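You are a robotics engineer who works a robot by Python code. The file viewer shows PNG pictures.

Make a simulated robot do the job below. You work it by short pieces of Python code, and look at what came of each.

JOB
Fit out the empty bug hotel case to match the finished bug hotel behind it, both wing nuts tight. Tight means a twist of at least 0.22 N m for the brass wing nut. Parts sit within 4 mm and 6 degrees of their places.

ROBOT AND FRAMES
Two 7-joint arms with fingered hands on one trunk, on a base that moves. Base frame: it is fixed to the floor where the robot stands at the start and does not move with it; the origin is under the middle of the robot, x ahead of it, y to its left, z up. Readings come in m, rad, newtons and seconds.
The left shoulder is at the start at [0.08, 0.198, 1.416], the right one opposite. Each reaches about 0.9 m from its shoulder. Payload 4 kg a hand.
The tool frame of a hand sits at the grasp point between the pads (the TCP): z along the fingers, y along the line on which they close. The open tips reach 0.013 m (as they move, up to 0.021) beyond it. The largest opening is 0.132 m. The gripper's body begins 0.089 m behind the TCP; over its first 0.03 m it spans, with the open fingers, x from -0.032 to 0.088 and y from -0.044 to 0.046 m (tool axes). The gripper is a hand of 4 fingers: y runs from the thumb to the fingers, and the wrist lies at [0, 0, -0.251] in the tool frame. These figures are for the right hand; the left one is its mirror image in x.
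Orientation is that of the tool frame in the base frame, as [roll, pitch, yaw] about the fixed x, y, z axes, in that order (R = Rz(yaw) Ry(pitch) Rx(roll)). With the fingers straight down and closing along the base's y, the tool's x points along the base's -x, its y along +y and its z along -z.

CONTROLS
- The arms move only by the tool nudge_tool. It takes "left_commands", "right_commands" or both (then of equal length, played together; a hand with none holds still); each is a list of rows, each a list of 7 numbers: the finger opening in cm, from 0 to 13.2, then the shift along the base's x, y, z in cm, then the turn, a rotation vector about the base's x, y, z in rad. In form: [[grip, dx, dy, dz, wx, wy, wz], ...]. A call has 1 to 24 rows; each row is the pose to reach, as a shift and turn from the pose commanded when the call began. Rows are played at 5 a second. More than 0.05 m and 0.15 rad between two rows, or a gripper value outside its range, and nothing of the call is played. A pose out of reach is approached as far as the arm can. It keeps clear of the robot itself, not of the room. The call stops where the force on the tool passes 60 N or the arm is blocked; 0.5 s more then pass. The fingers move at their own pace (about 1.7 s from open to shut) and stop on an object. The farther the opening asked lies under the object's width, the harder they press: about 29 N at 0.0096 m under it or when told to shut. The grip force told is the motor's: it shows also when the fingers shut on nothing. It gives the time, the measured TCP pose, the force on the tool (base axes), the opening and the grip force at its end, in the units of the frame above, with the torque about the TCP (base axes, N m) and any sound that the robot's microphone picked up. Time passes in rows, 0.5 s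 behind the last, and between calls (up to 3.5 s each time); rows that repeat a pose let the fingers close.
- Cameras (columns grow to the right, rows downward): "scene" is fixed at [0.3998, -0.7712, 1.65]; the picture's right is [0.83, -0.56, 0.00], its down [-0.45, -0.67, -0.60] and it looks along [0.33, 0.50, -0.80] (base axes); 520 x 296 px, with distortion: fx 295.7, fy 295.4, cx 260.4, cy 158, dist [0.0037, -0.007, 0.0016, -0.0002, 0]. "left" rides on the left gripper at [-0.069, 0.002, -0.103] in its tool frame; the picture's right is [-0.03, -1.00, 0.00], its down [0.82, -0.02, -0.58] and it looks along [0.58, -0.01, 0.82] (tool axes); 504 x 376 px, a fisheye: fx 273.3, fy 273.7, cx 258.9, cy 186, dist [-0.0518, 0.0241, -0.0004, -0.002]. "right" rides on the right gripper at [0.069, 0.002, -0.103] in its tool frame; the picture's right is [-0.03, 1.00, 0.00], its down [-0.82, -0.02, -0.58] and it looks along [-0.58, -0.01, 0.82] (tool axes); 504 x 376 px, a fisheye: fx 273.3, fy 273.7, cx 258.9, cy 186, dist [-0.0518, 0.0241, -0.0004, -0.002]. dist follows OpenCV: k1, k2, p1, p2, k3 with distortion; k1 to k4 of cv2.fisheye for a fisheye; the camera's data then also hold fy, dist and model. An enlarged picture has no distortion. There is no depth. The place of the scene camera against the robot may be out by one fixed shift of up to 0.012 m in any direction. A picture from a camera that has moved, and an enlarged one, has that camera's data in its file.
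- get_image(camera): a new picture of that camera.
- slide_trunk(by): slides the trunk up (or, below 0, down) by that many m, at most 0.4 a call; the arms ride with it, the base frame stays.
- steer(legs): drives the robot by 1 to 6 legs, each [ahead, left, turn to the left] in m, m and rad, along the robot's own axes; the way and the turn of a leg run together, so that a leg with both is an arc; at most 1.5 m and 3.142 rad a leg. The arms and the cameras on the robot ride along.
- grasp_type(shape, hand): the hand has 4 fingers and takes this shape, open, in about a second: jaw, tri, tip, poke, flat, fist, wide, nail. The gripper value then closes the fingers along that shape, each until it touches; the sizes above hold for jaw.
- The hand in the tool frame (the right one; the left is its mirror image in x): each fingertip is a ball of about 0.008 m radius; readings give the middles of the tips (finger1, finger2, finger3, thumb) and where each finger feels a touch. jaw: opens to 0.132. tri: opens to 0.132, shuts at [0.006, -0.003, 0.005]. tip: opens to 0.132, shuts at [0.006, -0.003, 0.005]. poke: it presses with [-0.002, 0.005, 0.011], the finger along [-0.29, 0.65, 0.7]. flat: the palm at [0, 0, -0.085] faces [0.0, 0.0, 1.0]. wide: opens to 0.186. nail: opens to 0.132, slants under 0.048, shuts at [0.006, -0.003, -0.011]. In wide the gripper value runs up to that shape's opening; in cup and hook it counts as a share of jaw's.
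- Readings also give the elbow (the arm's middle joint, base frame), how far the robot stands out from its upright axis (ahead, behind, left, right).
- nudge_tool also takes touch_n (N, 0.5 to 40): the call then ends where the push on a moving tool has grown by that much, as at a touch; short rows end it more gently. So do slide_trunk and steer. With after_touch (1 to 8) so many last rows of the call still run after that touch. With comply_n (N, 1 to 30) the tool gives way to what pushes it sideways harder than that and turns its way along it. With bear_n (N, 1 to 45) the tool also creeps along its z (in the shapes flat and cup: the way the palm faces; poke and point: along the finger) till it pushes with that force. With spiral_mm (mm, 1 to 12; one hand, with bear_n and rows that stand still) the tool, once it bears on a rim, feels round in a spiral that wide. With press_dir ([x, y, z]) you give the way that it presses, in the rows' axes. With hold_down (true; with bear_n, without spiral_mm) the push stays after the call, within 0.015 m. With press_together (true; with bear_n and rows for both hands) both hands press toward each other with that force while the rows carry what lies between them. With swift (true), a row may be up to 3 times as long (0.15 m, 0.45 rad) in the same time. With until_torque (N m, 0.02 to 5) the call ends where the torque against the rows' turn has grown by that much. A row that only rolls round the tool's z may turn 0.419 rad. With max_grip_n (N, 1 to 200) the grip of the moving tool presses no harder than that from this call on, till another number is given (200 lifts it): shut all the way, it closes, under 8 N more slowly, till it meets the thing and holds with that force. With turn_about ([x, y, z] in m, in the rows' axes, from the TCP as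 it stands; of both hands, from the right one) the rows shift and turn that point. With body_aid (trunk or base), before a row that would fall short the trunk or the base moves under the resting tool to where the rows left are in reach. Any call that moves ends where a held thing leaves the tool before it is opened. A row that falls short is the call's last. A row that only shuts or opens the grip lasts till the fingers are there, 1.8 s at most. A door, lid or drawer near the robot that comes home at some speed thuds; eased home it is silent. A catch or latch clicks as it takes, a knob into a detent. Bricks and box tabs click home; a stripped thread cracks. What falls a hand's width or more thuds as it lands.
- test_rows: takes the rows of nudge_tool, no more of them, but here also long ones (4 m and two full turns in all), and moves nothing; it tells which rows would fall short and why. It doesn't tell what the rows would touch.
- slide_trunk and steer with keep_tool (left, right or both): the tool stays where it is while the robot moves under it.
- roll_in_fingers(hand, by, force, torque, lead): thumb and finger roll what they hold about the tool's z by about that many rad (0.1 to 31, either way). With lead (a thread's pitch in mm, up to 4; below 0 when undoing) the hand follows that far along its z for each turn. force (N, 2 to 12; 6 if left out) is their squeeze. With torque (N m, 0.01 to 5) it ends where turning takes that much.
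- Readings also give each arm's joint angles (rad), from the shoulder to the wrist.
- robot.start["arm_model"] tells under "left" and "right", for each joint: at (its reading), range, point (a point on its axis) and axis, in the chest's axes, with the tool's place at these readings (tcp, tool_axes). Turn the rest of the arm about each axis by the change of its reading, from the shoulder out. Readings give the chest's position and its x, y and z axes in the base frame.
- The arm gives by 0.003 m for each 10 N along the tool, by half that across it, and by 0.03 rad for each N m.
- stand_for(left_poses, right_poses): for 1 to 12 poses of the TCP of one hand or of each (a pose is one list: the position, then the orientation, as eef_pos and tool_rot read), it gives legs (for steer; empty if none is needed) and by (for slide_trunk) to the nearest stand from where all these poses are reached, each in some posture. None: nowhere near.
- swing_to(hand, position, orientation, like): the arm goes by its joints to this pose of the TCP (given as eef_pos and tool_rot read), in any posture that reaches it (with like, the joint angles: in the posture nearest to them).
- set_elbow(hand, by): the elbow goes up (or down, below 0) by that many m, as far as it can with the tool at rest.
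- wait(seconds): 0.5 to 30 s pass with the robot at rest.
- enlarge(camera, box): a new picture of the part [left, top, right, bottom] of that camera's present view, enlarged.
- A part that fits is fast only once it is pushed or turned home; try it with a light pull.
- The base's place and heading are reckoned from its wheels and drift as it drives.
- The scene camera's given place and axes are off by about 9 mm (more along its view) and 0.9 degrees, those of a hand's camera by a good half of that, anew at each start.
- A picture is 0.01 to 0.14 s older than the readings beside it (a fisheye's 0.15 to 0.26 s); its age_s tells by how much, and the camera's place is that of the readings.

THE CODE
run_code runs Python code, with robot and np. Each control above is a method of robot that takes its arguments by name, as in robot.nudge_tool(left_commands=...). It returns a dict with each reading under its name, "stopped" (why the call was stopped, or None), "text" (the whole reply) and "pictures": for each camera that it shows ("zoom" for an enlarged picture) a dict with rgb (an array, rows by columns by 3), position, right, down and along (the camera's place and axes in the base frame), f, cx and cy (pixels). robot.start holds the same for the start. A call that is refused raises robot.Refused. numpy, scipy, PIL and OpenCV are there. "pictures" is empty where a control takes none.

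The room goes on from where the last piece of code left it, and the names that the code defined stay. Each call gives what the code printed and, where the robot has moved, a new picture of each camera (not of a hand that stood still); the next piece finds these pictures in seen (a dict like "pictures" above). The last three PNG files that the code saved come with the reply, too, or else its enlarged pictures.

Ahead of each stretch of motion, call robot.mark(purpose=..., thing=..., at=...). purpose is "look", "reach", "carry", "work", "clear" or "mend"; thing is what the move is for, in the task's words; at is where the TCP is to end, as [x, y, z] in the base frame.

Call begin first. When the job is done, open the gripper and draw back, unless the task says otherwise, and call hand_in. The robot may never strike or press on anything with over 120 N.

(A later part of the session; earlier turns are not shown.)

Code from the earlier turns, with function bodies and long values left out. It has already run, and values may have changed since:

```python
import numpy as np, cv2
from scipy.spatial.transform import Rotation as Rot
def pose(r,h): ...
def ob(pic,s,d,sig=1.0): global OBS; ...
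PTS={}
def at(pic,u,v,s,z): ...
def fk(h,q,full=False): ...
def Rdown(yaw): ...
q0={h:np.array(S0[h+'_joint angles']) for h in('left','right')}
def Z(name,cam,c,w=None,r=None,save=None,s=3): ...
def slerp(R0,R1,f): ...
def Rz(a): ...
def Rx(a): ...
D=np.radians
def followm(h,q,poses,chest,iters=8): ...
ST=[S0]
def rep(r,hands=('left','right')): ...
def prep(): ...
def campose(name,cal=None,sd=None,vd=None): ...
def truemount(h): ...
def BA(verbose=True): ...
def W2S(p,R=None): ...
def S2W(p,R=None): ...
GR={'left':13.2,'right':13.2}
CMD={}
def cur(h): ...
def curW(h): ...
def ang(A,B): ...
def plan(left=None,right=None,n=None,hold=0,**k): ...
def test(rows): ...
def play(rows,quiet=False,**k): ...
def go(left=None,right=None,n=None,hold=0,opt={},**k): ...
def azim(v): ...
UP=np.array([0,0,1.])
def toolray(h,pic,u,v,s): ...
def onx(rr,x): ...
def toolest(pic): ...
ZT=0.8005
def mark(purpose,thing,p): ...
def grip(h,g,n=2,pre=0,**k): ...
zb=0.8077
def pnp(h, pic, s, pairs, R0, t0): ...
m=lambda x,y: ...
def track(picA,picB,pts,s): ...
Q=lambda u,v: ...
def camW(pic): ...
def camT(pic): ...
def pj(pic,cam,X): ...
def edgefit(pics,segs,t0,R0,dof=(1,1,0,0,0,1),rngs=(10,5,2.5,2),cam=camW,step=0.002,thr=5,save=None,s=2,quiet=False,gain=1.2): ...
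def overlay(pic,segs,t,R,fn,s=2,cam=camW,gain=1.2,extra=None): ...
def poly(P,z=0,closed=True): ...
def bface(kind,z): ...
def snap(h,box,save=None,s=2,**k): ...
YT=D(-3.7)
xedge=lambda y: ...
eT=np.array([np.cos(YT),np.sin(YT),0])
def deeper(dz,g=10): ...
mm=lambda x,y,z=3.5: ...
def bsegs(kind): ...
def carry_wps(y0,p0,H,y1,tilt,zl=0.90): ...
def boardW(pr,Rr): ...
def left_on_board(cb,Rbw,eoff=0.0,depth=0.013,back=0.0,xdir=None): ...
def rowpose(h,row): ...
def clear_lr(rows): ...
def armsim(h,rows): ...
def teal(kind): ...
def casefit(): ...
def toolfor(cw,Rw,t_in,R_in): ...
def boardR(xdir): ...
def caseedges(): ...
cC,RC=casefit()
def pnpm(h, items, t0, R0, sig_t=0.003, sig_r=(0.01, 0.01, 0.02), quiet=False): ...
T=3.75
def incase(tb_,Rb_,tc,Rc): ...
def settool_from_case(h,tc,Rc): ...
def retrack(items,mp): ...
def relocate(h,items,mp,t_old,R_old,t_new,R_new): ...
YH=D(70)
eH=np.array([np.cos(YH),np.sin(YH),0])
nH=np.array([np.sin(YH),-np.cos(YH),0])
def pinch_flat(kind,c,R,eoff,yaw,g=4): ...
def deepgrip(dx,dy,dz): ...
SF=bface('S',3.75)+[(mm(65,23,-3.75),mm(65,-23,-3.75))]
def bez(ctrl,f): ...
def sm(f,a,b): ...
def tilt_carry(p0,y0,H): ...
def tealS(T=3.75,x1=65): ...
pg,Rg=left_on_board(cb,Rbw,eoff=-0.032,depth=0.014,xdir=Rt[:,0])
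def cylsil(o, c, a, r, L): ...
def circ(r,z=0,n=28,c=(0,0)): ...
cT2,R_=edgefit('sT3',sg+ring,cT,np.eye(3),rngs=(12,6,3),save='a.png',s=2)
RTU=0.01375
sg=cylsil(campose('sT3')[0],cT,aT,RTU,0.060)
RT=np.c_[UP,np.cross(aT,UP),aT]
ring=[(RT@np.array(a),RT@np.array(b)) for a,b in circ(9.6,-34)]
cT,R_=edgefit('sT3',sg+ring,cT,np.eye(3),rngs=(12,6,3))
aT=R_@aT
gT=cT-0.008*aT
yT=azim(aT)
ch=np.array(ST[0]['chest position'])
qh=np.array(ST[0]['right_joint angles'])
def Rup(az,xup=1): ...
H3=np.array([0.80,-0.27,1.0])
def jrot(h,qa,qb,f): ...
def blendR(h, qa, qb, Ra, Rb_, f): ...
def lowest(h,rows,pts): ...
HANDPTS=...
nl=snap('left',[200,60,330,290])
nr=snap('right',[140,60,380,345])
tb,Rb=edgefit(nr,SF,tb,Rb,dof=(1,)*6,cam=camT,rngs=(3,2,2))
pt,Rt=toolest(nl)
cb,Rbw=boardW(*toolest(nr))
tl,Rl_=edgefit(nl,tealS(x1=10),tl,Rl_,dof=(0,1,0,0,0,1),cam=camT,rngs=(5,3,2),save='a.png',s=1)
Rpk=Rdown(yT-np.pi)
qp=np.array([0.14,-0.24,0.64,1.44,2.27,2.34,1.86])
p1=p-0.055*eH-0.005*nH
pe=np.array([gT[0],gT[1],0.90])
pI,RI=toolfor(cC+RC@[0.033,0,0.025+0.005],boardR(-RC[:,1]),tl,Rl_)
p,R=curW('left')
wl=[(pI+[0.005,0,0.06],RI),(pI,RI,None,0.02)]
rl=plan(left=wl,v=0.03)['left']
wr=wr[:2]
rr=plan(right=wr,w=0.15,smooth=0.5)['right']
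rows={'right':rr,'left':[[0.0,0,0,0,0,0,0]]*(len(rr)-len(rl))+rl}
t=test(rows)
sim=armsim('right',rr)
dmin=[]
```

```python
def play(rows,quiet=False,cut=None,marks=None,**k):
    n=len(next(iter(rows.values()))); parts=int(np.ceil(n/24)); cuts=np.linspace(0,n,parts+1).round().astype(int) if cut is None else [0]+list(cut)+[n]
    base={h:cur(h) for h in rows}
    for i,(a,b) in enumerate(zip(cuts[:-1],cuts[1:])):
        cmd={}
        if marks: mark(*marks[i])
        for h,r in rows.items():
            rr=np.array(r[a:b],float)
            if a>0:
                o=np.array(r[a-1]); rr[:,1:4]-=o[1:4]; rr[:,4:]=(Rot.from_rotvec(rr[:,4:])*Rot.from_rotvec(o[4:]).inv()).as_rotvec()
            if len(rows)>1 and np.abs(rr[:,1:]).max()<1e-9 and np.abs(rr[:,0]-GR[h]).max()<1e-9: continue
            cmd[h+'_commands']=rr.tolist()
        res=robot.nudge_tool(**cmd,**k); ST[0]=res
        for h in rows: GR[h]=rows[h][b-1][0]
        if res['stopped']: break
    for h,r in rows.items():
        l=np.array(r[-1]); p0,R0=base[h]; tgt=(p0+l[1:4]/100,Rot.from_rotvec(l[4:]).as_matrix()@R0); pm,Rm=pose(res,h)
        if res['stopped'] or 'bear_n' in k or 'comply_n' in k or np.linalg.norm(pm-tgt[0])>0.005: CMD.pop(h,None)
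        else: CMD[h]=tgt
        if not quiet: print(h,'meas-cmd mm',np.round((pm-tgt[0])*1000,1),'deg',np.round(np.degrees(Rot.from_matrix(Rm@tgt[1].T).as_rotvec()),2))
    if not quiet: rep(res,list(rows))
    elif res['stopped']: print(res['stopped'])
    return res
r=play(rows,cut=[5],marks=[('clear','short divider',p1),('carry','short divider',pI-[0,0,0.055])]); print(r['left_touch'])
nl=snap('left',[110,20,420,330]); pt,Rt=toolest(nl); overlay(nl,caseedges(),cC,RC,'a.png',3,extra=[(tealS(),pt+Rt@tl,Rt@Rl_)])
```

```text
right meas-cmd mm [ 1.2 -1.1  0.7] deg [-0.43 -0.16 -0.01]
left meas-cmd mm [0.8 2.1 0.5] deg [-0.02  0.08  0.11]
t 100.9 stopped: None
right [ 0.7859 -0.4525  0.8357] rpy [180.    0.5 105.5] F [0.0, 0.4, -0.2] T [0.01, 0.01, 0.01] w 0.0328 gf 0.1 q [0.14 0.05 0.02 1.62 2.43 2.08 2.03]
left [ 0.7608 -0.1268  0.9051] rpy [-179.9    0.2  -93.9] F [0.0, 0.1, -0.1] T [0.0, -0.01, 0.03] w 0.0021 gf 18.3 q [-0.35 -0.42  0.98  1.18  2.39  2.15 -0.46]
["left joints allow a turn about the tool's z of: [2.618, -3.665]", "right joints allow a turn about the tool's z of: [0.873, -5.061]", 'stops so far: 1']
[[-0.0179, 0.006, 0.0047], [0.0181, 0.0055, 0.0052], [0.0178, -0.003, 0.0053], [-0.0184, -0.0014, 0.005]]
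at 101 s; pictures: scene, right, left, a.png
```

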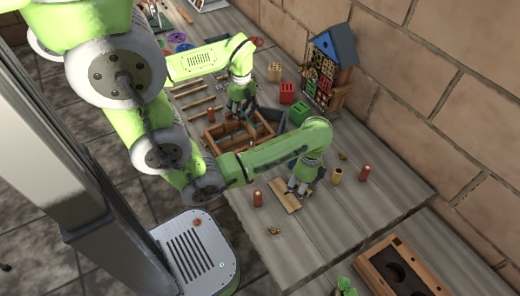

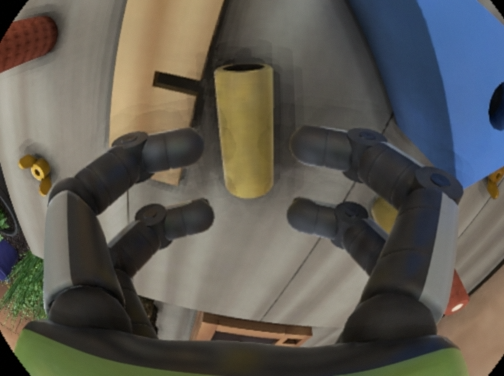

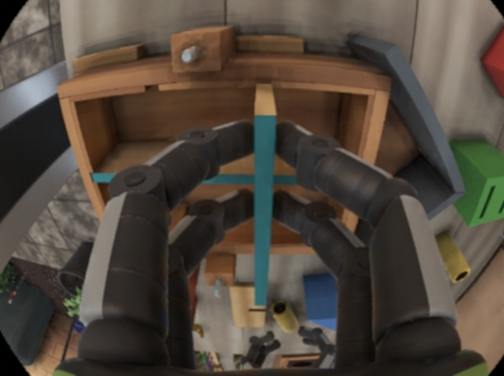

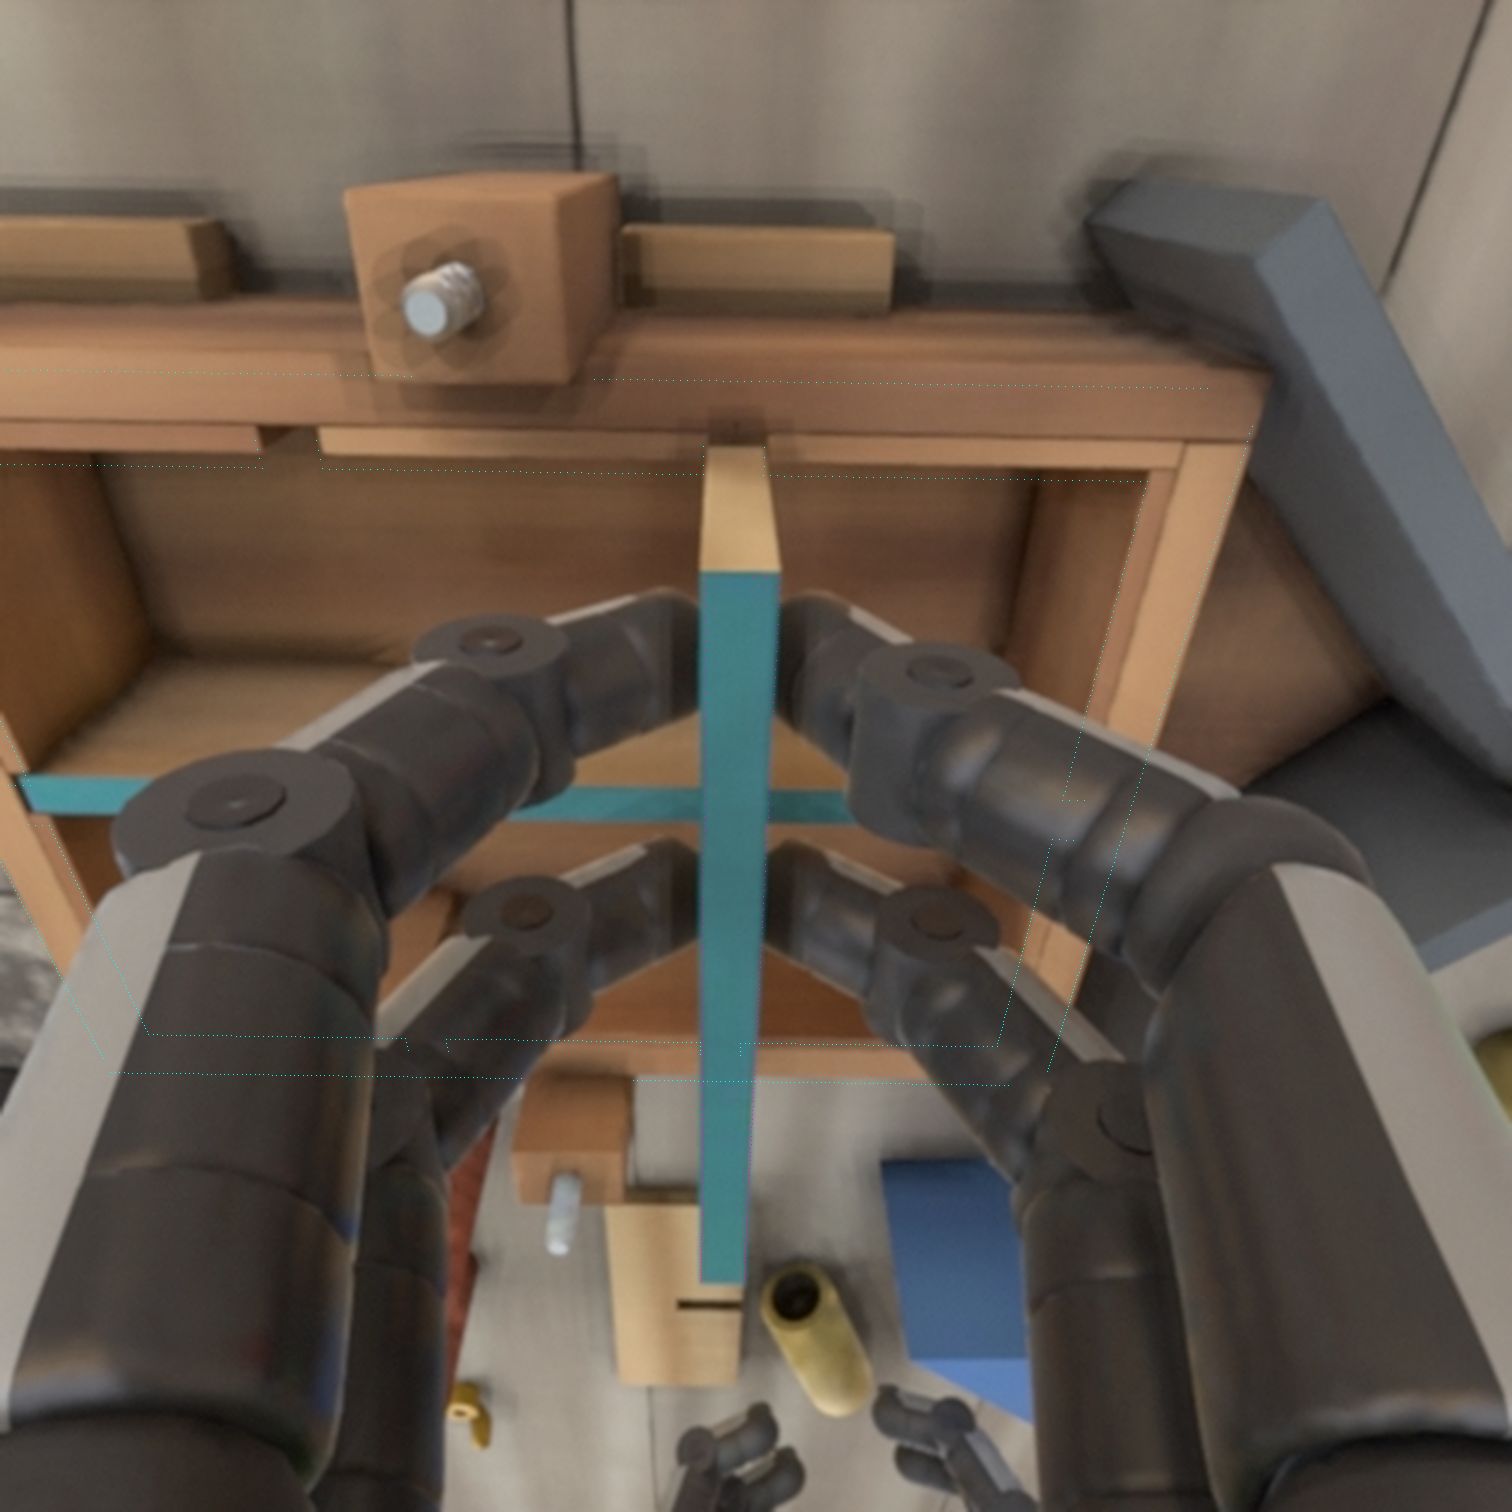

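```python
ob(nl,3,dict(in_fl=(1149,470),gL1a=(259,453),gL1b=(322,455),studL=(425,314),studR=(559,1246),d1b=(619,1384),d1c=(737,1385),d1a=(607,1205),gA=(909,1361),gAbot=(881,1161),nut1=(461,1412)))
BA(False); cC,RC=casefit(); pt,Rt=toolest(nl); print(cC,np.degrees(azim(RC[:,0])))
citems=[((95,61.5,0),nl,1149,470,3),((99,66,0),nl,1184,442,3),((-37.3,62,0),nl,259,453,3),((-28.4,62,0),nl,322,455,3),((0,85.5,36.2),nl,425,314,3),((0.5,-85.5,36.2),nl,559,1246,3),((101.7,95.8,11.5),nl,1326,201,3)]
tc,Rc=pnpm('left',citems,Rt.T@(cC-pt),Rt.T@RC,sig_t=0.001,sig_r=(.002,.002,.003))
tl,Rl_=pnpm('left',[((-65,25,T),nl,700,572,3),((-65,25,-T),nl,780,573,3),((-65,-25,T),nl,707,447,3),((-65,-25,-T),nl,765,447,3),((65,25,T),nl,701,1283,3),((65,25,-T),nl,744,1284,3)],tl,Rl_,sig_r=(.01,.006,.01))
d,Rd=incase(tl,Rl_,tc,Rc); print(Rd)
for x in(-.065,.065): print('bottom end',(d+Rd@[x,-.025,0])*1000)
Z('sC3','scene',(243,128),70,r=ST[0]); prep(); overlay('sC3',caseedges(),cC,RC,'b.png',2,extra=[(bface('S',3.75)+bface('S',-3.75),cC+RC@d,RC@Rd)])
```

```text
[ 0.7209 -0.1579  0.8581] -3.4750762206552754
shift [-0.31  0.23 -0.21] [-0.03  0.05  0.11] res [0.26 0.3  0.15 0.29 0.17 0.1  0.59]
shift [0.08 0.06 0.13] [ 0.05  0.28 -0.07] res [0.26 0.25 0.38 0.39 0.08 0.07]
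[[ 0.0047 -0.     -1.    ]
 [-1.      0.0038 -0.0047]
 [ 0.0038  1.     -0.    ]]
bottom end [33.2043 65.3159  5.0854]
bottom end [ 33.809  -64.6818   5.5809]
at 101 s; pictures: b.png
```

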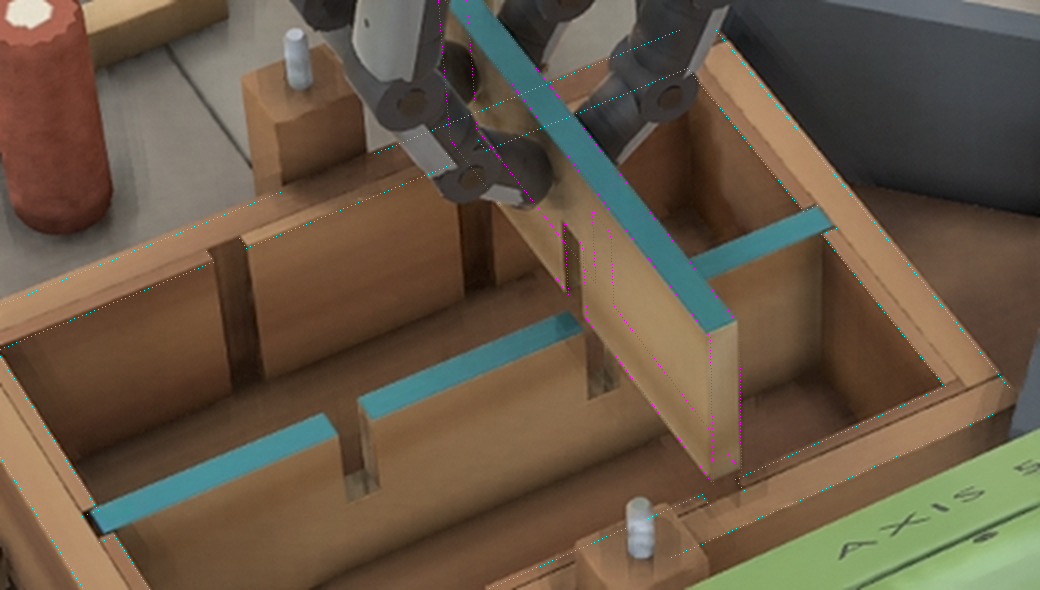

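```python
def cs(pic,u,v,s,z=0): return np.round(RC.T@(at(pic,u,v,s,cC[2]+z/1000)-cC)*1000,1)
print([cs('sC3',u,v,2,-0.5) for u,v in((325,415),(338,431),(358,399),(372,417),(90,513),(104,533),(816,206),(834,226),(210,262),(248,246))])
settool_from_case('left',tc,Rc)
pI,RI=toolfor(cC+RC@[0.0333,0,0.025+0.002],boardR(-RC[:,1]),tl,Rl_)
def insert(pI,RI,depth,tn=4):
    return go(left=[(pI,RI,None,0.0015),(pI-[0,0,0.006],RI,None,0.002),(pI-[0,0,depth-0.009],RI,None,0.005),(pI-[0,0,depth],RI,None,0.003)],smooth=0,opt=dict(touch_n=tn))
r=insert(pI,RI,0.056)
```

```text
[array([-36.2,   4.7,  -0.5]), array([-35.8,  -1.4,  -0.5]), array([-27.1,   5.2,  -0.5]), array([-26.8,  -1.5,  -0.5]), array([-96.9,   5.1,  -0.5]), array([-96.7,  -2. ,  -0.5]), array([98.9,  4.9, -0.5]), array([99.2, -3.1, -0.5]), array([-38.1,  62.9,  -0.5]), array([-27.7,  63.1,  -0.5])]
left meas-cmd mm [-0.4 -0.5  3.8] deg [-0.18  0.1  -0.39]
t 105.0 stopped: stopped in row 17 (left hand): the force on the tool changed by as much as was asked; the commanded pose now lies on the row's line, as far along as the tool got
left [ 0.76   -0.1292  0.8493] rpy [-180.     0.3  -94.4] F [0.7, 0.3, 0.3] T [0.03, 0.01, 0.04] w 0.0023 gf 18.1 q [-0.36 -0.34  0.82  1.13  2.5   1.95 -0.36]
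["left joints allow a turn about the tool's z of: [2.793, -3.316]", 'stops so far: 1', "stopped in row 17 (left hand): the force on the tool changed by as much as was asked; the commanded pose now lies on the row's line, as far along as the tool got"]
at 105 s; pictures: scene, left
```

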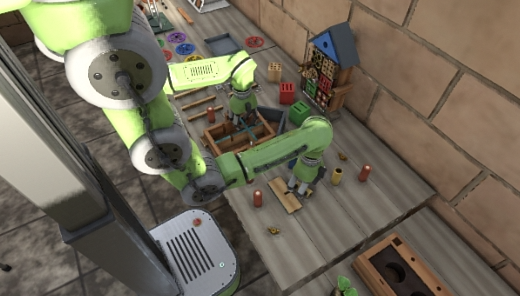

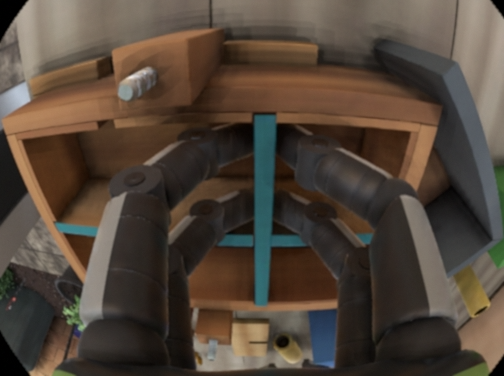

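```python
H3=np.array([0.80,-0.27,0.985]); R3=Rup(D(-20)); tT=np.array([0.008,0,-0.0107])
LW=H3+R3@tT+[0.005,0.02,0.034+0.06]
p,R=curW('left'); mark('clear','short divider',LW)
r=go(left=[(p+[0,0,0.0005],R,2.0,0.0004),(p+[0,0,0.06],R,2.0,0.03),(p*0.6+LW*0.4+[0,0,0.06],Rdown(D(45)),1.8),(LW,Rdown(D(-20)),1.8)],smooth=0.5)
nr=snap('right',[170,30,340,220]); o=campose(nr)[0]
sg=cylsil(o,cT,aT,RTU,0.060); RT=np.c_[UP,np.cross(aT,UP),aT]; ring=[(RT@np.array(a),RT@np.array(b)) for a,b in circ(9.6,34)]
cT2,R_=edgefit(nr,sg+ring,cT,np.eye(3),rngs=(12,6,3),save='a.png',s=1); print(cT2,np.degrees(azim(R_@aT)))
```

```text
left meas-cmd mm [-0.6 -0.8 -1.6] deg [-0.2  -0.11  0.01]
t 109.3 stopped: None
left [ 0.7979 -0.2476  1.0854] rpy [-179.9    0.2  160.1] F [-0.2, 0.4, -0.4] T [-0.02, 0.0, 0.01] w 0.0191 gf 0.1 q [-0.58 -0.15  1.57  0.52  2.15  2.51 -2.33]
["left joints allow a turn about the tool's z of: [0.698, -5.585]", 'stops so far: 1']
fit ['r40'] shift mm [-0.13 -0.42  0.  ] deg [0.   0.   0.23] inl 55 / 88 / 88 rms 0.31
[ 0.7782 -0.4434  0.8143] 105.58358440608137
at 109 s; pictures: scene, left, a.png
```

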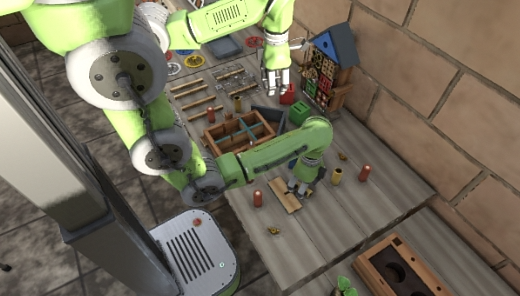

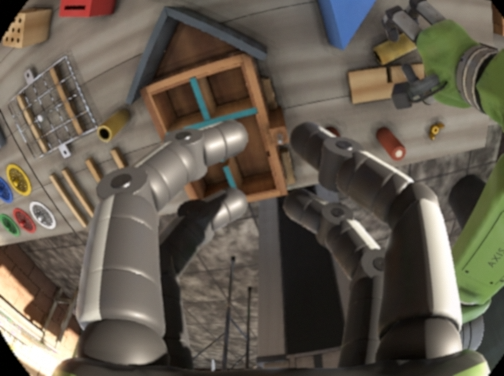

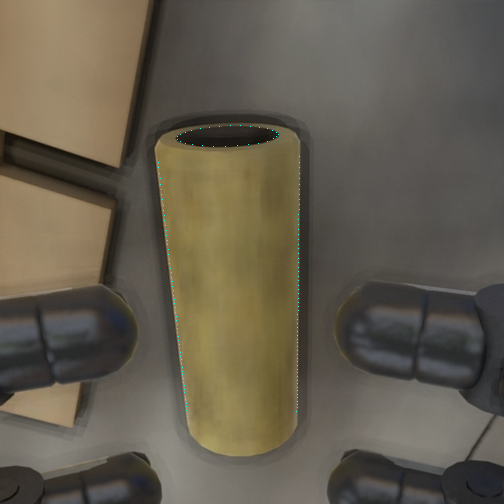

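```python
cT=cT2; aT=R_@aT; CMD['right']=W2S(*toolest(nr)); gT=cT-0.008*aT; gT[2]=0.8042; Rpk=Rdown(azim(aT)-np.pi)
mark('mend','tube',gT)
r=go(right=[(gT+[0,0,0.018],Rpk,3.2,0.005),(gT,Rpk,3.2,0.005)],smooth=0,opt=dict(touch_n=4,quiet=True))
r=grip('right',1.2,n=1,max_grip_n=9)
```

```text
t 112.2 stopped: None
right [ 0.7832 -0.4502  0.8038] rpy [-179.8    0.   105.6] F [-0.4, 0.2, -0.2] T [-0.01, 0.0, -0.02] w 0.025 gf 8.9 q [ 0.14  0.08 -0.02  1.54  2.51  1.95  2.1 ]
["right joints allow a turn about the tool's z of: [0.873, -5.061]", 'stops so far: 1']
tips [[0.0175, 0.019, -0.0121], [-0.018, 0.0187, -0.0123], [-0.0178, -0.0192, -0.0116], [0.0179, -0.0198, -0.0117]] touch [[0.0179, 0.0133, -0.0114], [-0.0183, 0.0135, -0.0111], [-0.0177, -0.0145, -0.0131], [0.0178, -0.0139, -0.0127]]
at 112 s; pictures: scene, right
```

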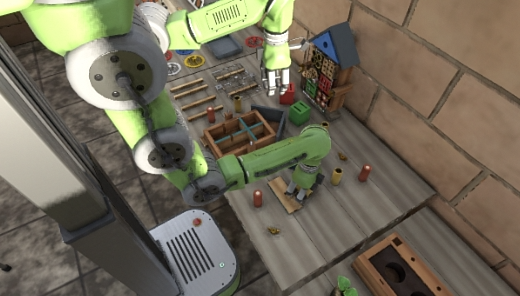

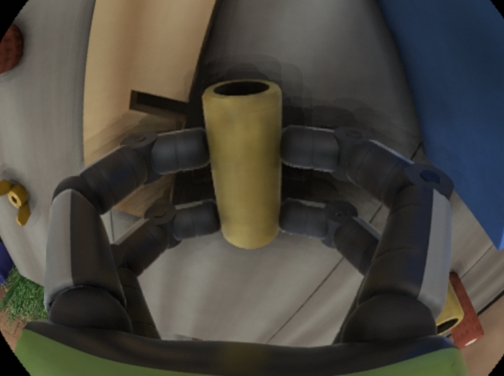

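```python
qa=np.array(ST[0]['right_joint angles']); qb=np.array([-0.97,-0.3,0.15,1.55,1.05,1.58,-0.26]); p,R=curW('right'); p1=p+[0,0,0.07]
wr=[(p1,R,None,0.03)]
for f in np.linspace(0,1,11)[1:]: wr.append((bez([p1,[0.78,-0.47,0.99],[0.82,-0.56,0.985],H3],f),blendR('right',qa,qb,R,R3,min(1,f*1.08))))
rows=plan(right=wr,w=0.15,smooth=0.5); rr=rows['right']; t=test(rows); print(len(rr),t[:40]); print(lowest('right',rr,HANDPTS))
sim=armsim('right',rr); pl_=cur('left')[0]
print([int(1000*min(np.linalg.norm(P_[j]-(pl_+[0,0,z])) for j in(5,6) for z in(0.0,0.05,0.1,0.15,0.2,0.25))) for q,P_ in sim])
print([int(1000*min(np.linalg.norm(W2S(p_+R_@np.array(c))-(pl_+[0,0,z])) for c in((.075,0,-.1),(0,0,-.1),(0,.055,-.045),(0,-.055,-.045),(0.042,0,-.01)) for z in(-.005,0.05,0.1))) for p_,R_ in (rowpose('right',x) for x in rr)])
print([np.round(P_[3],2).tolist() for q,P_ in sim[8::2]])
```

```text
32 right hand would fall short: row 11, 12,
[0.804, 0.832, 0.857, 0.869, 0.877, 0.884, 0.889, 0.895, 0.9, 0.905, 0.909, 0.913, 0.917, 0.921, 0.926, 0.928, 0.929, 0.929, 0.929, 0.929, 0.93, 0.93, 0.931, 0.932, 0.934, 0.936, 0.939, 0.942, 0.943, 0.933, 0.927, 0.925]
[206, 205, 203, 192, 179, 167, 156, 146, 136, 126, 118, 113, 108, 105, 104, 104, 107, 114, 121, 130, 133, 136, 141, 147, 153, 159, 166, 173, 181, 186, 192, 197]
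[214, 193, 177, 172, 171, 173, 177, 182, 188, 191, 188, 186, 183, 181, 179, 176, 174, 172, 170, 167, 165, 162, 159, 150, 135, 122, 110, 100, 96, 93, 68, 58]
[[0.48, -0.4, 1.09], [0.47, -0.39, 1.09], [0.46, -0.39, 1.09], [0.44, -0.4, 1.09], [0.42, -0.4, 1.09], [0.4, -0.41, 1.09], [0.39, -0.42, 1.09], [0.37, -0.43, 1.09], [0.36, -0.44, 1.09], [0.36, -0.45, 1.09], [0.37, -0.45, 1.09], [0.4, -0.44, 1.09]]
at 112 s; pictures: scene
```

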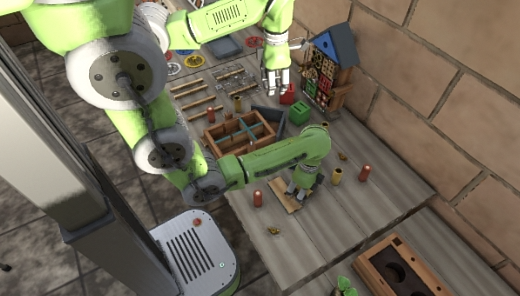

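```python
def tiltF(a,az=D(-20)): return Rot.from_rotvec(a*np.array([np.sin(az),-np.cos(az),0])).as_matrix()
y0=azim(-R[:,0]); wr=[(p1-[0,0,0.02],R,None,0.03)]
for f in np.linspace(0,1,17)[1:]: wr.append((bez([p1-[0,0,0.02],[0.78,-0.47,0.99],[0.83,-0.53,0.985],H3],f),tiltF(D(90)*sm(f,0.2,0.97))@Rdown(y0+(D(160)-y0)*sm(f,0,0.9))))
print(ang(wr[-1][1],R3))
rows=plan(right=wr,w=0.25,smooth=0.6); rr=rows['right']; t=test(rows); print(len(rr),t[:40]); print(lowest('right',rr,HANDPTS))
sim=armsim('right',rr)
d1_=[int(1000*min(np.linalg.norm(P_[j]-(pl_+[0,0,z])) for j in(5,6) for z in(0.0,0.05,0.1,0.15,0.2,0.25))) for q,P_ in sim]; print(d1_)
print([int(1000*min(np.linalg.norm(W2S(p_+R_@np.array(c))-(pl_+[0,0,z])) for c in((.075,0,-.1),(0,0,-.1),(0,.055,-.045),(0,-.055,-.045),(0.042,0,-.01)) for z in(-.005,0.05,0.1))) for p_,R_ in (rowpose('right',x) for x in rr)])
print([np.round(P_[3],2).tolist() for q,P_ in sim[8::2]])
```

```text
2.9237081113491107e-16
23 every row is in reach
right fingertips a
[0.802, 0.828, 0.858, 0.883, 0.9, 0.912, 0.92, 0.925, 0.928, 0.93, 0.932, 0.934, 0.937, 0.936, 0.934, 0.932, 0.933, 0.935, 0.941, 0.948, 0.943, 0.929, 0.925]
[206, 205, 208, 213, 216, 216, 214, 211, 209, 208, 206, 204, 201, 199, 194, 190, 185, 181, 179, 178, 183, 192, 197]
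[215, 197, 183, 184, 195, 202, 194, 191, 193, 197, 205, 207, 203, 197, 190, 168, 146, 126, 108, 96, 93, 66, 58]
[[0.45, -0.4, 1.09], [0.42, -0.4, 1.09], [0.37, -0.4, 1.09], [0.33, -0.41, 1.1], [0.31, -0.43, 1.1], [0.32, -0.46, 1.1], [0.37, -0.46, 1.09], [0.41, -0.43, 1.08]]
at 112 s; pictures: scene
```

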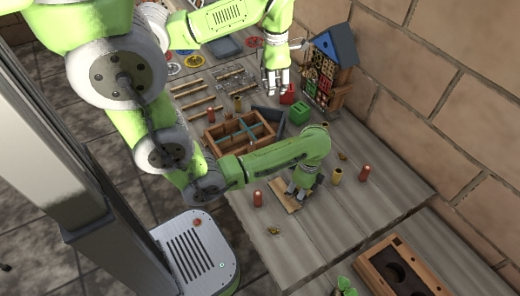

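```python
wr=[(p1-[0,0,0.02],R,None,0.03)]
for f in np.linspace(0,1,17)[1:]: wr.append((bez([p1-[0,0,0.02],[0.79,-0.46,1.0],[0.93,-0.47,0.985],H3],f),tiltF(D(90)*sm(f,0.25,1.0))@Rdown(y0+(D(160)-y0)*sm(f,0,0.9))))
rows=plan(right=wr,w=0.25,smooth=0.6); rr=rows['right']; t=test(rows); sim=armsim('right',rr)
d1_=[int(1000*min(np.linalg.norm(P_[j]-(pl_+[0,0,z])) for j in(5,6) for z in(0.0,0.05,0.1,0.15,0.2,0.25))) for q,P_ in sim]
d2_=[int(1000*min(np.linalg.norm(W2S(p_+R_@np.array(c))-(pl_+[0,0,z])) for c in((.075,0,-.1),(0,0,-.1),(0,.055,-.045),(0,-.055,-.045)) for z in(-.005,0.05,0.1))) for p_,R_ in (rowpose('right',x) for x in rr)]
ex_=min(P_[3][0] for q,P_ in sim); print(len(rr),t[:30],min(d1_),d2_,ex_,lowest('right',rr,HANDPTS)[3:])
if t.startswith('every') and min(d1_)>140 and min(d2_)>75 and ex_>0.345 and len(rr)<=24:
    mark('carry','tube',H3); r=play(rows,swift=True); print(r.get('right_touch'))
```

```text
23 every row is in reach
right fi 125 [216, 197, 180, 177, 182, 192, 182, 175, 171, 172, 175, 180, 172, 164, 154, 144, 134, 115, 98, 88, 68, 80, 92] 0.3622081818415747 [0.885, 0.903, 0.917, 0.927, 0.933, 0.936, 0.938, 0.94, 0.941, 0.944, 0.942, 0.939, 0.937, 0.936, 0.937, 0.941, 0.947, 0.952, 0.933, 0.925]
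at 112 s; pictures: scene
```

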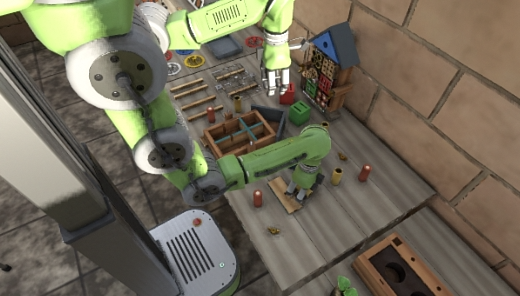

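```python
H3=np.array([0.82,-0.325,0.985]); wr=[(p1-[0,0,0.02],R,None,0.03)]
for f in np.linspace(0,1,17)[1:]: wr.append((bez([p1-[0,0,0.02],[0.79,-0.46,1.0],[0.90,-0.52,0.985],H3],f),tiltF(D(90)*sm(f,0.25,1.0))@Rdown(y0+(D(160)-y0)*sm(f,0,0.9))))
rows=plan(right=wr,w=0.25,smooth=0.6); rr=rows['right']; t=test(rows); sim=armsim('right',rr)
d1_=[int(1000*min(np.linalg.norm(P_[j]-(pl_+[0,0,z])) for j in(5,6) for z in(0.0,0.05,0.1,0.15,0.2,0.25))) for q,P_ in sim]
d2_=[int(1000*min(np.linalg.norm(W2S(p_+R_@np.array(c))-(pl_+[0,0,z])) for c in((.075,0,-.1),(0,0,-.1),(0,.055,-.045),(0,-.055,-.045)) for z in(-.005,0.05,0.1))) for p_,R_ in (rowpose('right',x) for x in rr)]
mast=[round(float(np.hypot(max(0,P_[3][0]-0.306),max(0,-0.34-P_[3][1]))),3) for q,P_ in sim]; print(len(rr),t[:30],min(d1_),min(d2_),min(mast))
if t.startswith('every') and min(d1_)>140 and min(d2_)>85 and min(mast)>0.083 and len(rr)<=24:
    mark('carry','tube',H3); r=play(rows,swift=True); print(r.get('right_touch'))
```

```text
22 every row is in reach
right fi 156 84 0.084
at 112 s; pictures: scene
```

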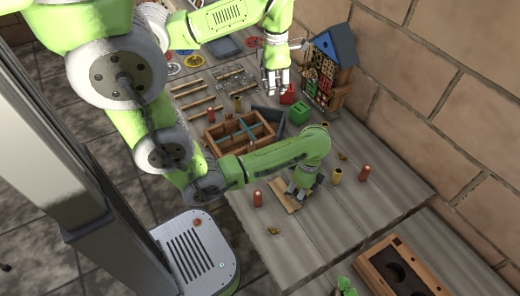

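```python
mark('carry','tube',H3); r=play(rows,swift=True); print(r.get('right_touch'),r['right_fingertips'])
nr=snap('right',[190,60,310,260]); nl=snap('left',[250,0,480,200],'b.png',2)
o=truemount('right')[0]; c0=np.array([0.008,0,-0.012]); ax=np.array([1.,0,0])
RT=np.c_[[0,1,0],[0,0,1],ax]; sg=cylsil(o,c0,ax,RTU,0.060)+[(RT@np.array(a),RT@np.array(b)) for a,b in circ(9.6,34)]
tT,R_=edgefit(nr,sg,c0,np.eye(3),dof=(1,1,1,0,1,1),cam=camT,rngs=(12,6,3),save='a.png',s=1); aTt=R_@ax; print(tT,aTt)
```

```text
right meas-cmd mm [-0.8  0.6  0.1] deg [ 0.14  0.16 -0.27]
t 117.1 stopped: None
right [ 0.8229 -0.3248  0.9851] rpy [-158.3  -89.8  -41.9] F [0.2, -0.4, -0.3] T [-0.03, 0.03, 0.04] w 0.0242 gf 8.7 q [-0.78 -0.3   0.    1.65  1.1   1.34 -0.14]
["right joints allow a turn about the tool's z of: [3.142, -2.793]", 'stops so far: 1']
[[0.0182, 0.0131, -0.0112], [-0.0188, 0.0138, -0.0114], [-0.018, -0.0142, -0.0115], [0.0199, -0.0151, -0.0116]] [[0.018, 0.0178, -0.0122], [-0.018, 0.0187, -0.0123], [-0.0178, -0.0192, -0.0116], [0.0179, -0.0198, -0.0117]]
fit ['r41'] shift mm [ 0.56 -0.41 -1.56] deg [ 0.    0.79 -0.98] inl 59 / 82 / 88 rms 0.42
[ 0.0086 -0.0004 -0.0136] [ 0.9998 -0.0171 -0.0138]
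at 117 s; pictures: scene, right, b.png, a.png
```

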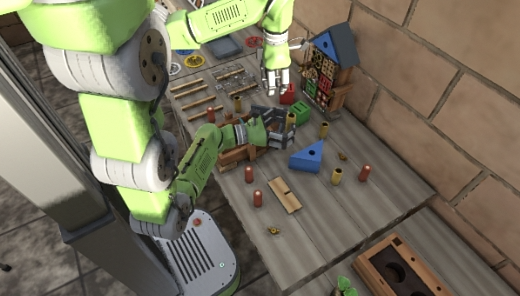

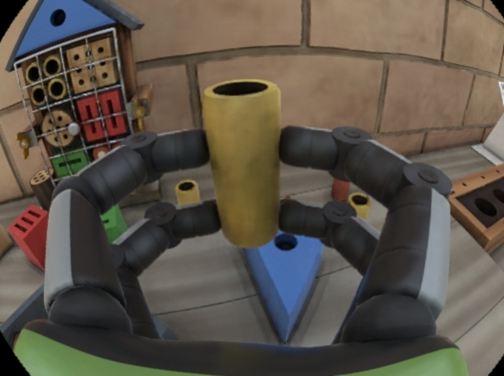

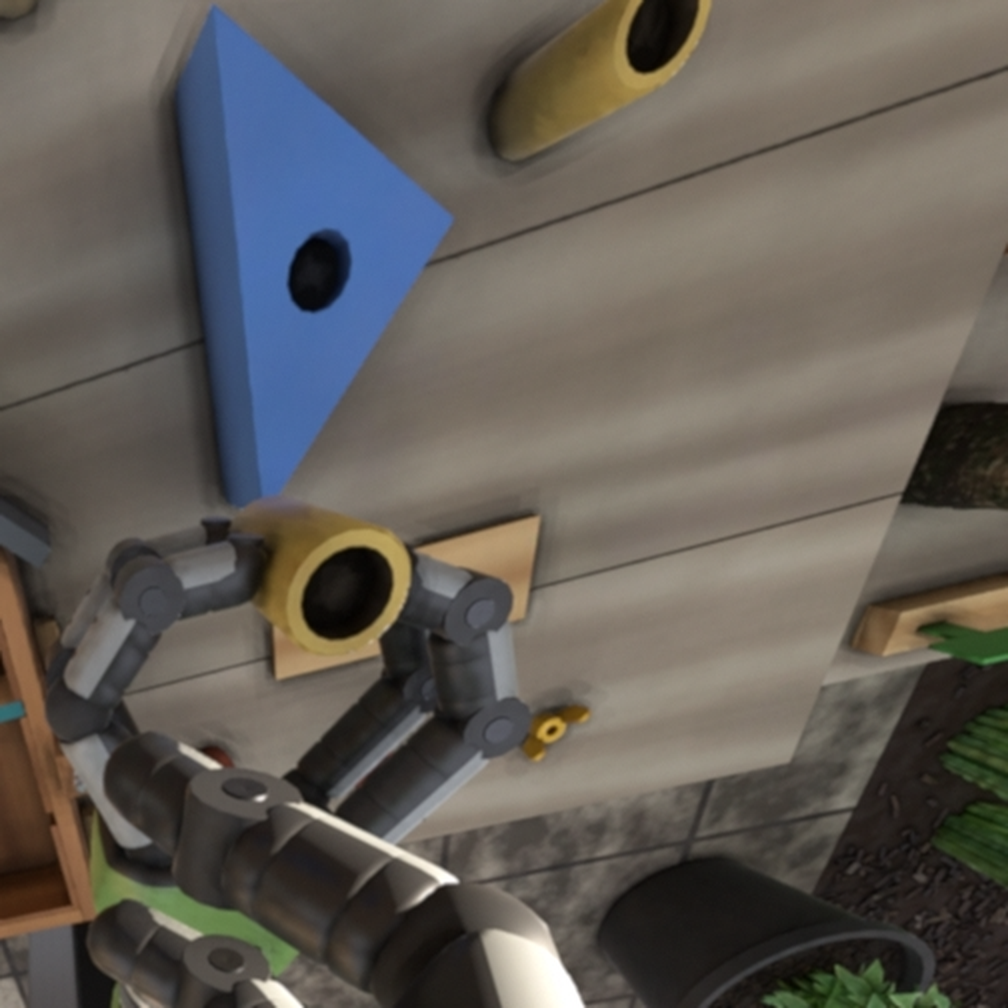

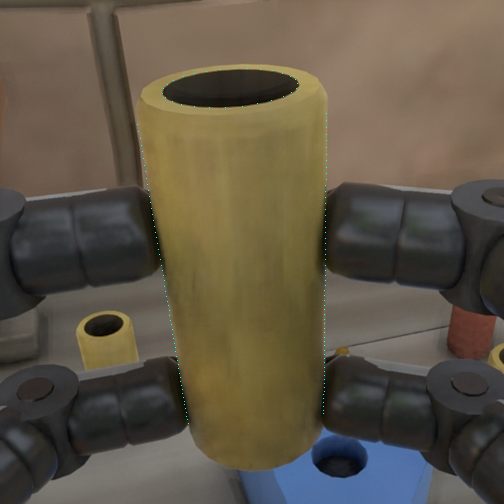

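```python
pr,Rr=toolest(nr); top=pr+Rr@(tT+0.034*aTt); top2=at(nl,347,592,2,top[2]); print(top,top2)
top=(top+top2*2)/3; CMD['left']=W2S(*toolest(nl)); Rg=Rdown(D(-20)); GD=0.008
pg=top+[0,0,-GD+0.005]
rows=plan(left=[(pg+[-0.003,0.012,0.045],Rg,1.9),(pg+[0,0,0.022],Rg,1.9),(pg,Rg,1.9,0.01)],v=0.025,smooth=0.4); t=test(rows); print(t[:30])
if t.startswith('every'):
    mark('reach','tube',pg); r=play(rows,quiet=True); print(r['left_force'],r.get('left_touch'))
    if not r['stopped']: r=grip('left',0.0,n=2,max_grip_n=10); print(r['right_force'],r.get('right_touch'))
nl=snap('left',[190,90,340,260],'a.png',1)
```

```text
[ 0.8063 -0.3194  1.0284] [ 0.8073 -0.3226  1.0284]
every row is in reach
left fin
[0.0, 0.0, -0.5] None
t 121.2 stopped: None
left [ 0.8118 -0.3219  1.0251] rpy [179.9  -0.3 160.4] F [0.4, 0.6, 1.1] T [0.0, -0.01, 0.01] w 0.0011 gf 9.6 q [-0.68  0.15  1.13  0.53  2.31  2.29 -2.06]
["left joints allow a turn about the tool's z of: [1.047, -5.411]", 'stops so far: 1']
tips [[-0.018, 0.0053, 0.004], [0.0175, 0.0056, 0.0038], [0.0179, -0.0062, 0.0046], [-0.0192, -0.0055, 0.0027]] touch [[-0.0147, 0.0025, 0.0036], None, None, None]
[-0.8, -0.6, 2.2] [[0.0182, 0.0131, -0.0113], [-0.0181, 0.0142, -0.0108], [-0.0177, -0.0138, -0.0119], [0.0177, -0.014, -0.0117]]
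at 121 s; pictures: scene, right, left, a.png
```

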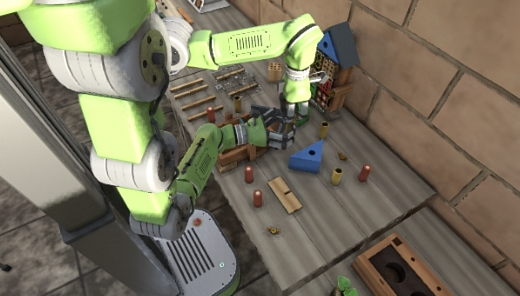

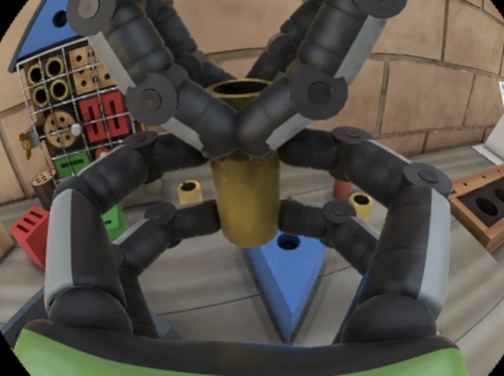

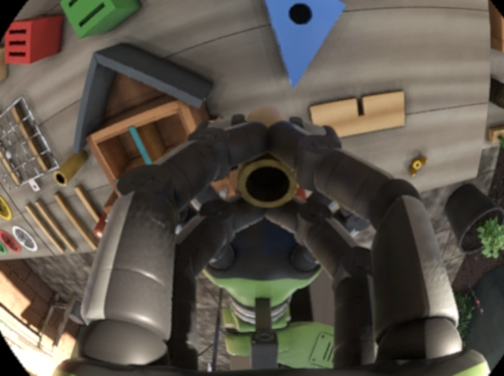

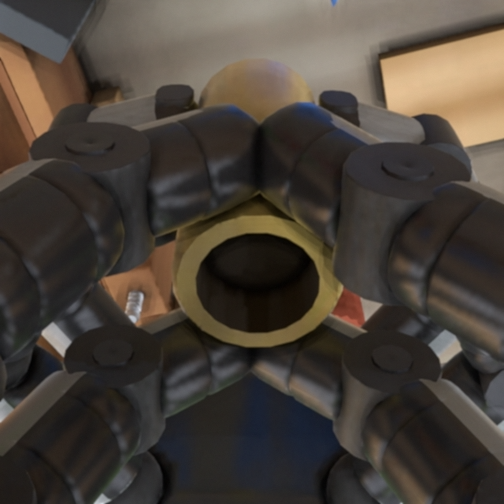

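```python
pt,Rt=toolest(nl); rtop=toolray('left',nl,258,280,1); zt_=Rt.T@(top-pt); ctool=rtop[0]+rtop[1]*(zt_[2]-rtop[0][2])/rtop[1][2]; print('tube top in left tool',ctool)
p,R=curW('left'); pg=p+R@np.array([ctool[0]+0.018,ctool[1],ctool[2]]); pg[2]=p[2]+0.002
mark('mend','tube',pg)
r=go(left=[(p+[0,0,0.002],R,3.5,0.001),(pg,R,3.5,0.008)],smooth=0.3,opt=dict(quiet=True)); print(r['left_force'],r.get('left_touch'))
r=grip('left',1.0,n=1,max_grip_n=9); print(r['right_force'],r.get('right_touch'))
nl=snap('left',[190,70,340,240],'a.png',1)
```

```text
tube top in left tool [ 0.0002 -0.0009 -0.0032]
[-0.3, -0.3, 0.5] None
t 125.0 stopped: None
left [ 0.7917 -0.3172  1.0275] rpy [179.9  -0.3 160.3] F [0.4, 1.5, 0.6] T [0.03, 0.02, 0.01] w 0.0201 gf 9.6 q [-0.7   0.06  1.21  0.57  2.28  2.33 -2.08]
["left joints allow a turn about the tool's z of: [1.047, -5.411]", 'stops so far: 1']
tips [[-0.0179, 0.0198, 0.0054], [0.0181, 0.0068, 0.0008], [0.0182, -0.0074, 0.0016], [-0.0178, -0.0179, 0.0052]] touch [[-0.0176, 0.0153, 0.0045], None, None, [-0.0181, -0.0129, 0.0048]]
[-0.8, -0.7, 0.8] [[0.0181, 0.0131, -0.011], [-0.0183, 0.0144, -0.0109], [-0.0177, -0.0142, -0.0123], [0.0172, -0.0135, -0.0122]]
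at 125 s; pictures: scene, right, left, a.png
```

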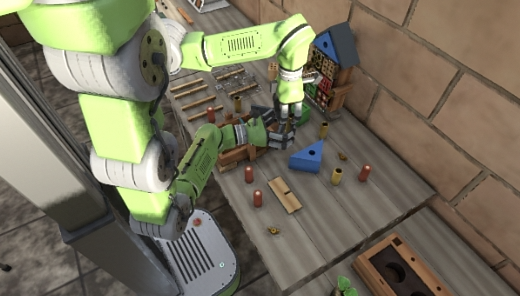

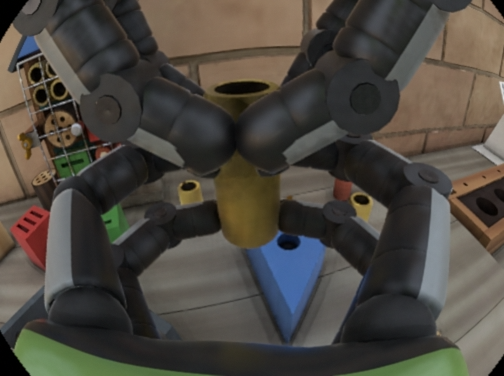

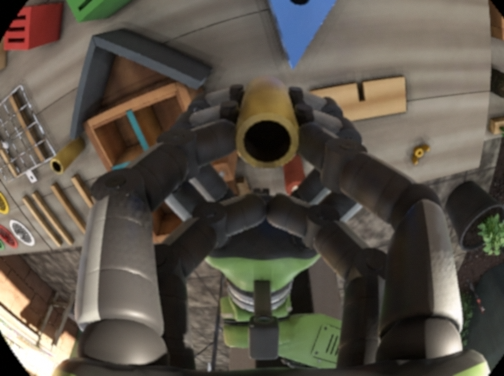

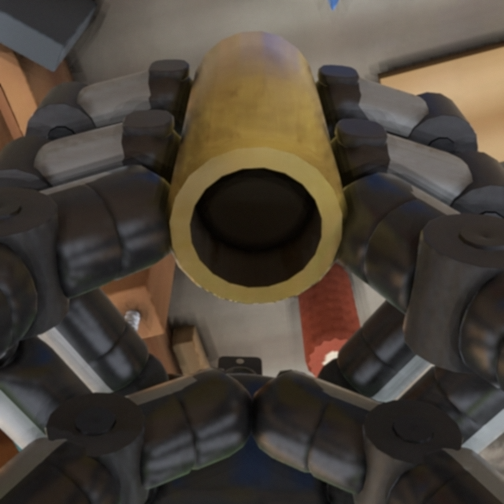

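```python
print('knuckle',onx(toolray('right','r1',471,187,1),0.029),onx(toolray('right','r1',40,222,1),0.029))
c1=(PTS['d1a']+PTS['d1b']+PTS['d1c']+PTS['d1d'])/4; c1[2]=zb
Z('sD1b','scene',(283,196),60,r=ST[0]); prep()
c1,R1=edgefit('sD1b',bface('S',0),c1,Rz(D(86.3))); y1=azim(-R1[:,0]); g1=c1-0.030*R1[:,0]; print(g1,np.degrees(y1))
def drag1(g1,y1,z0):
    endp=np.array([xedge(-0.609),-0.609,z0])+(0.095-0.053)*eT
    return [([0.733,-0.515,z0],Rdown(D(-86))),([0.748,-0.575,z0],Rdown(D(-58))),([0.725,-0.603,z0],Rdown(D(-22))),([0.665,-0.613,z0],Rdown(D(-6))),(endp,Rdown(YT),None,0.02)],endp
w_,endp=drag1(g1,y1,0.7988); w_=[(g1,Rdown(y1))]+w_; obst=[PTS['stick3'][:2],PTS['stick2'][:2],np.array([0.636,-0.52]),PTS['tube4'][:2]]; dm=[]
for a_,b_ in zip(w_,w_[1:]):
    for f in np.linspace(0,1,8):
        p=np.array(a_[0])*(1-f)+np.array(b_[0])*f; R=slerp(a_[1],b_[1],f)
        Pp=np.array([p+R@[x,y,0] for x in np.linspace(-.035,.095,14) for y in(-.025,.025)]+[p+R@[x,y,0] for x in(-.03,0,.03) for y in(-.068,.068)])[:,:2]
        dm.append([np.linalg.norm(Pp-o,axis=1).min() for o in obst])
print(np.min(dm,0))
TZ=cC[2]-0.0505+0.068  # top of a part that stands in the case
def cell(x,y,z): return np.append((cC+RC@[x/1000,y/1000,0])[:2],z)
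pt,Rt=toolest(nl); rtop=toolray('left',nl,257,225,1); ztool=-0.0007; ttop=rtop[0]+rtop[1]*(ztool-rtop[0][2])/rtop[1][2]; print(ttop)
RP=Rdown(D(-20)); hov=cell(79.5,46.5,cC[2]+0.068+0.006)-RP@ttop
p,R=curW('left'); zR=R3[:,2]
wl=[(p+0.04*zR+[0,0,0.003],R,None,0.02),(p+0.04*zR+[0,0.07,-0.005],RP),(hov+[0.005,-0.02,0.06],RP),(hov,RP,None,0.02)]
pe=np.array([g1[0],g1[1],0.90]); wr=[]
for f in np.linspace(0,1,17)[1:]: wr.append((bez([H3,[0.90,-0.54,0.985],[0.76,-0.50,1.0],pe],f),tiltF(D(90)*sm(1-f,0.25,1.0))@Rdown(y1+(D(160)-y1)*sm(1-f,0,0.9)),4.4+0.6*f))
wr.append((np.array([g1[0],g1[1],0.82]),Rdown(y1),5.0,0.03))
rl=plan(left=wl,v=0.035)['left']; GR['right']=4.4; rr=plan(right=wr,w=0.25,smooth=0.6)['right']; GR['right']=1.2
rows={'right':[[4.4,0,0,0,0,0,0]]*6+rr,'left':[[1.0,0,0,0,0,0,0]]*2+rl}; rows['left']+=[rl[-1]]*(len(rows['right'])-len(rows['left'])); print(len(rl),len(rr),test(rows)[:40])
sim=armsim('right',rr); print(min(np.hypot(max(0,P_[3][0]-0.306),max(0,-0.34-P_[3][1])) for q,P_ in sim),lowest('right',rr,HANDPTS))
```

```text
knuckle [ 0.029   0.0689 -0.0559] [ 0.029  -0.0528 -0.0689]
fit ['sD1b'] shift mm [0.25 0.25 0.  ] deg [ 0.    0.   -0.09] inl 184 / 184 / 203 rms 0.21
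[ 0.7218 -0.4556  0.8077] -93.78915208150212
[0.0265 0.0627 0.0227 0.0945]
[-0.0197 -0.     -0.0007]
13 25 every row is in reach
left fingertips at
0.07677508956569055 [0.934, 0.952, 0.946, 0.941, 0.938, 0.937, 0.939, 0.942, 0.947, 0.948, 0.947, 0.947, 0.948, 0.949, 0.949, 0.947, 0.943, 0.937, 0.927, 0.915, 0.898, 0.873, 0.844, 0.818, 0.807]
at 125 s; pictures: scene, 226_zoom.png
```

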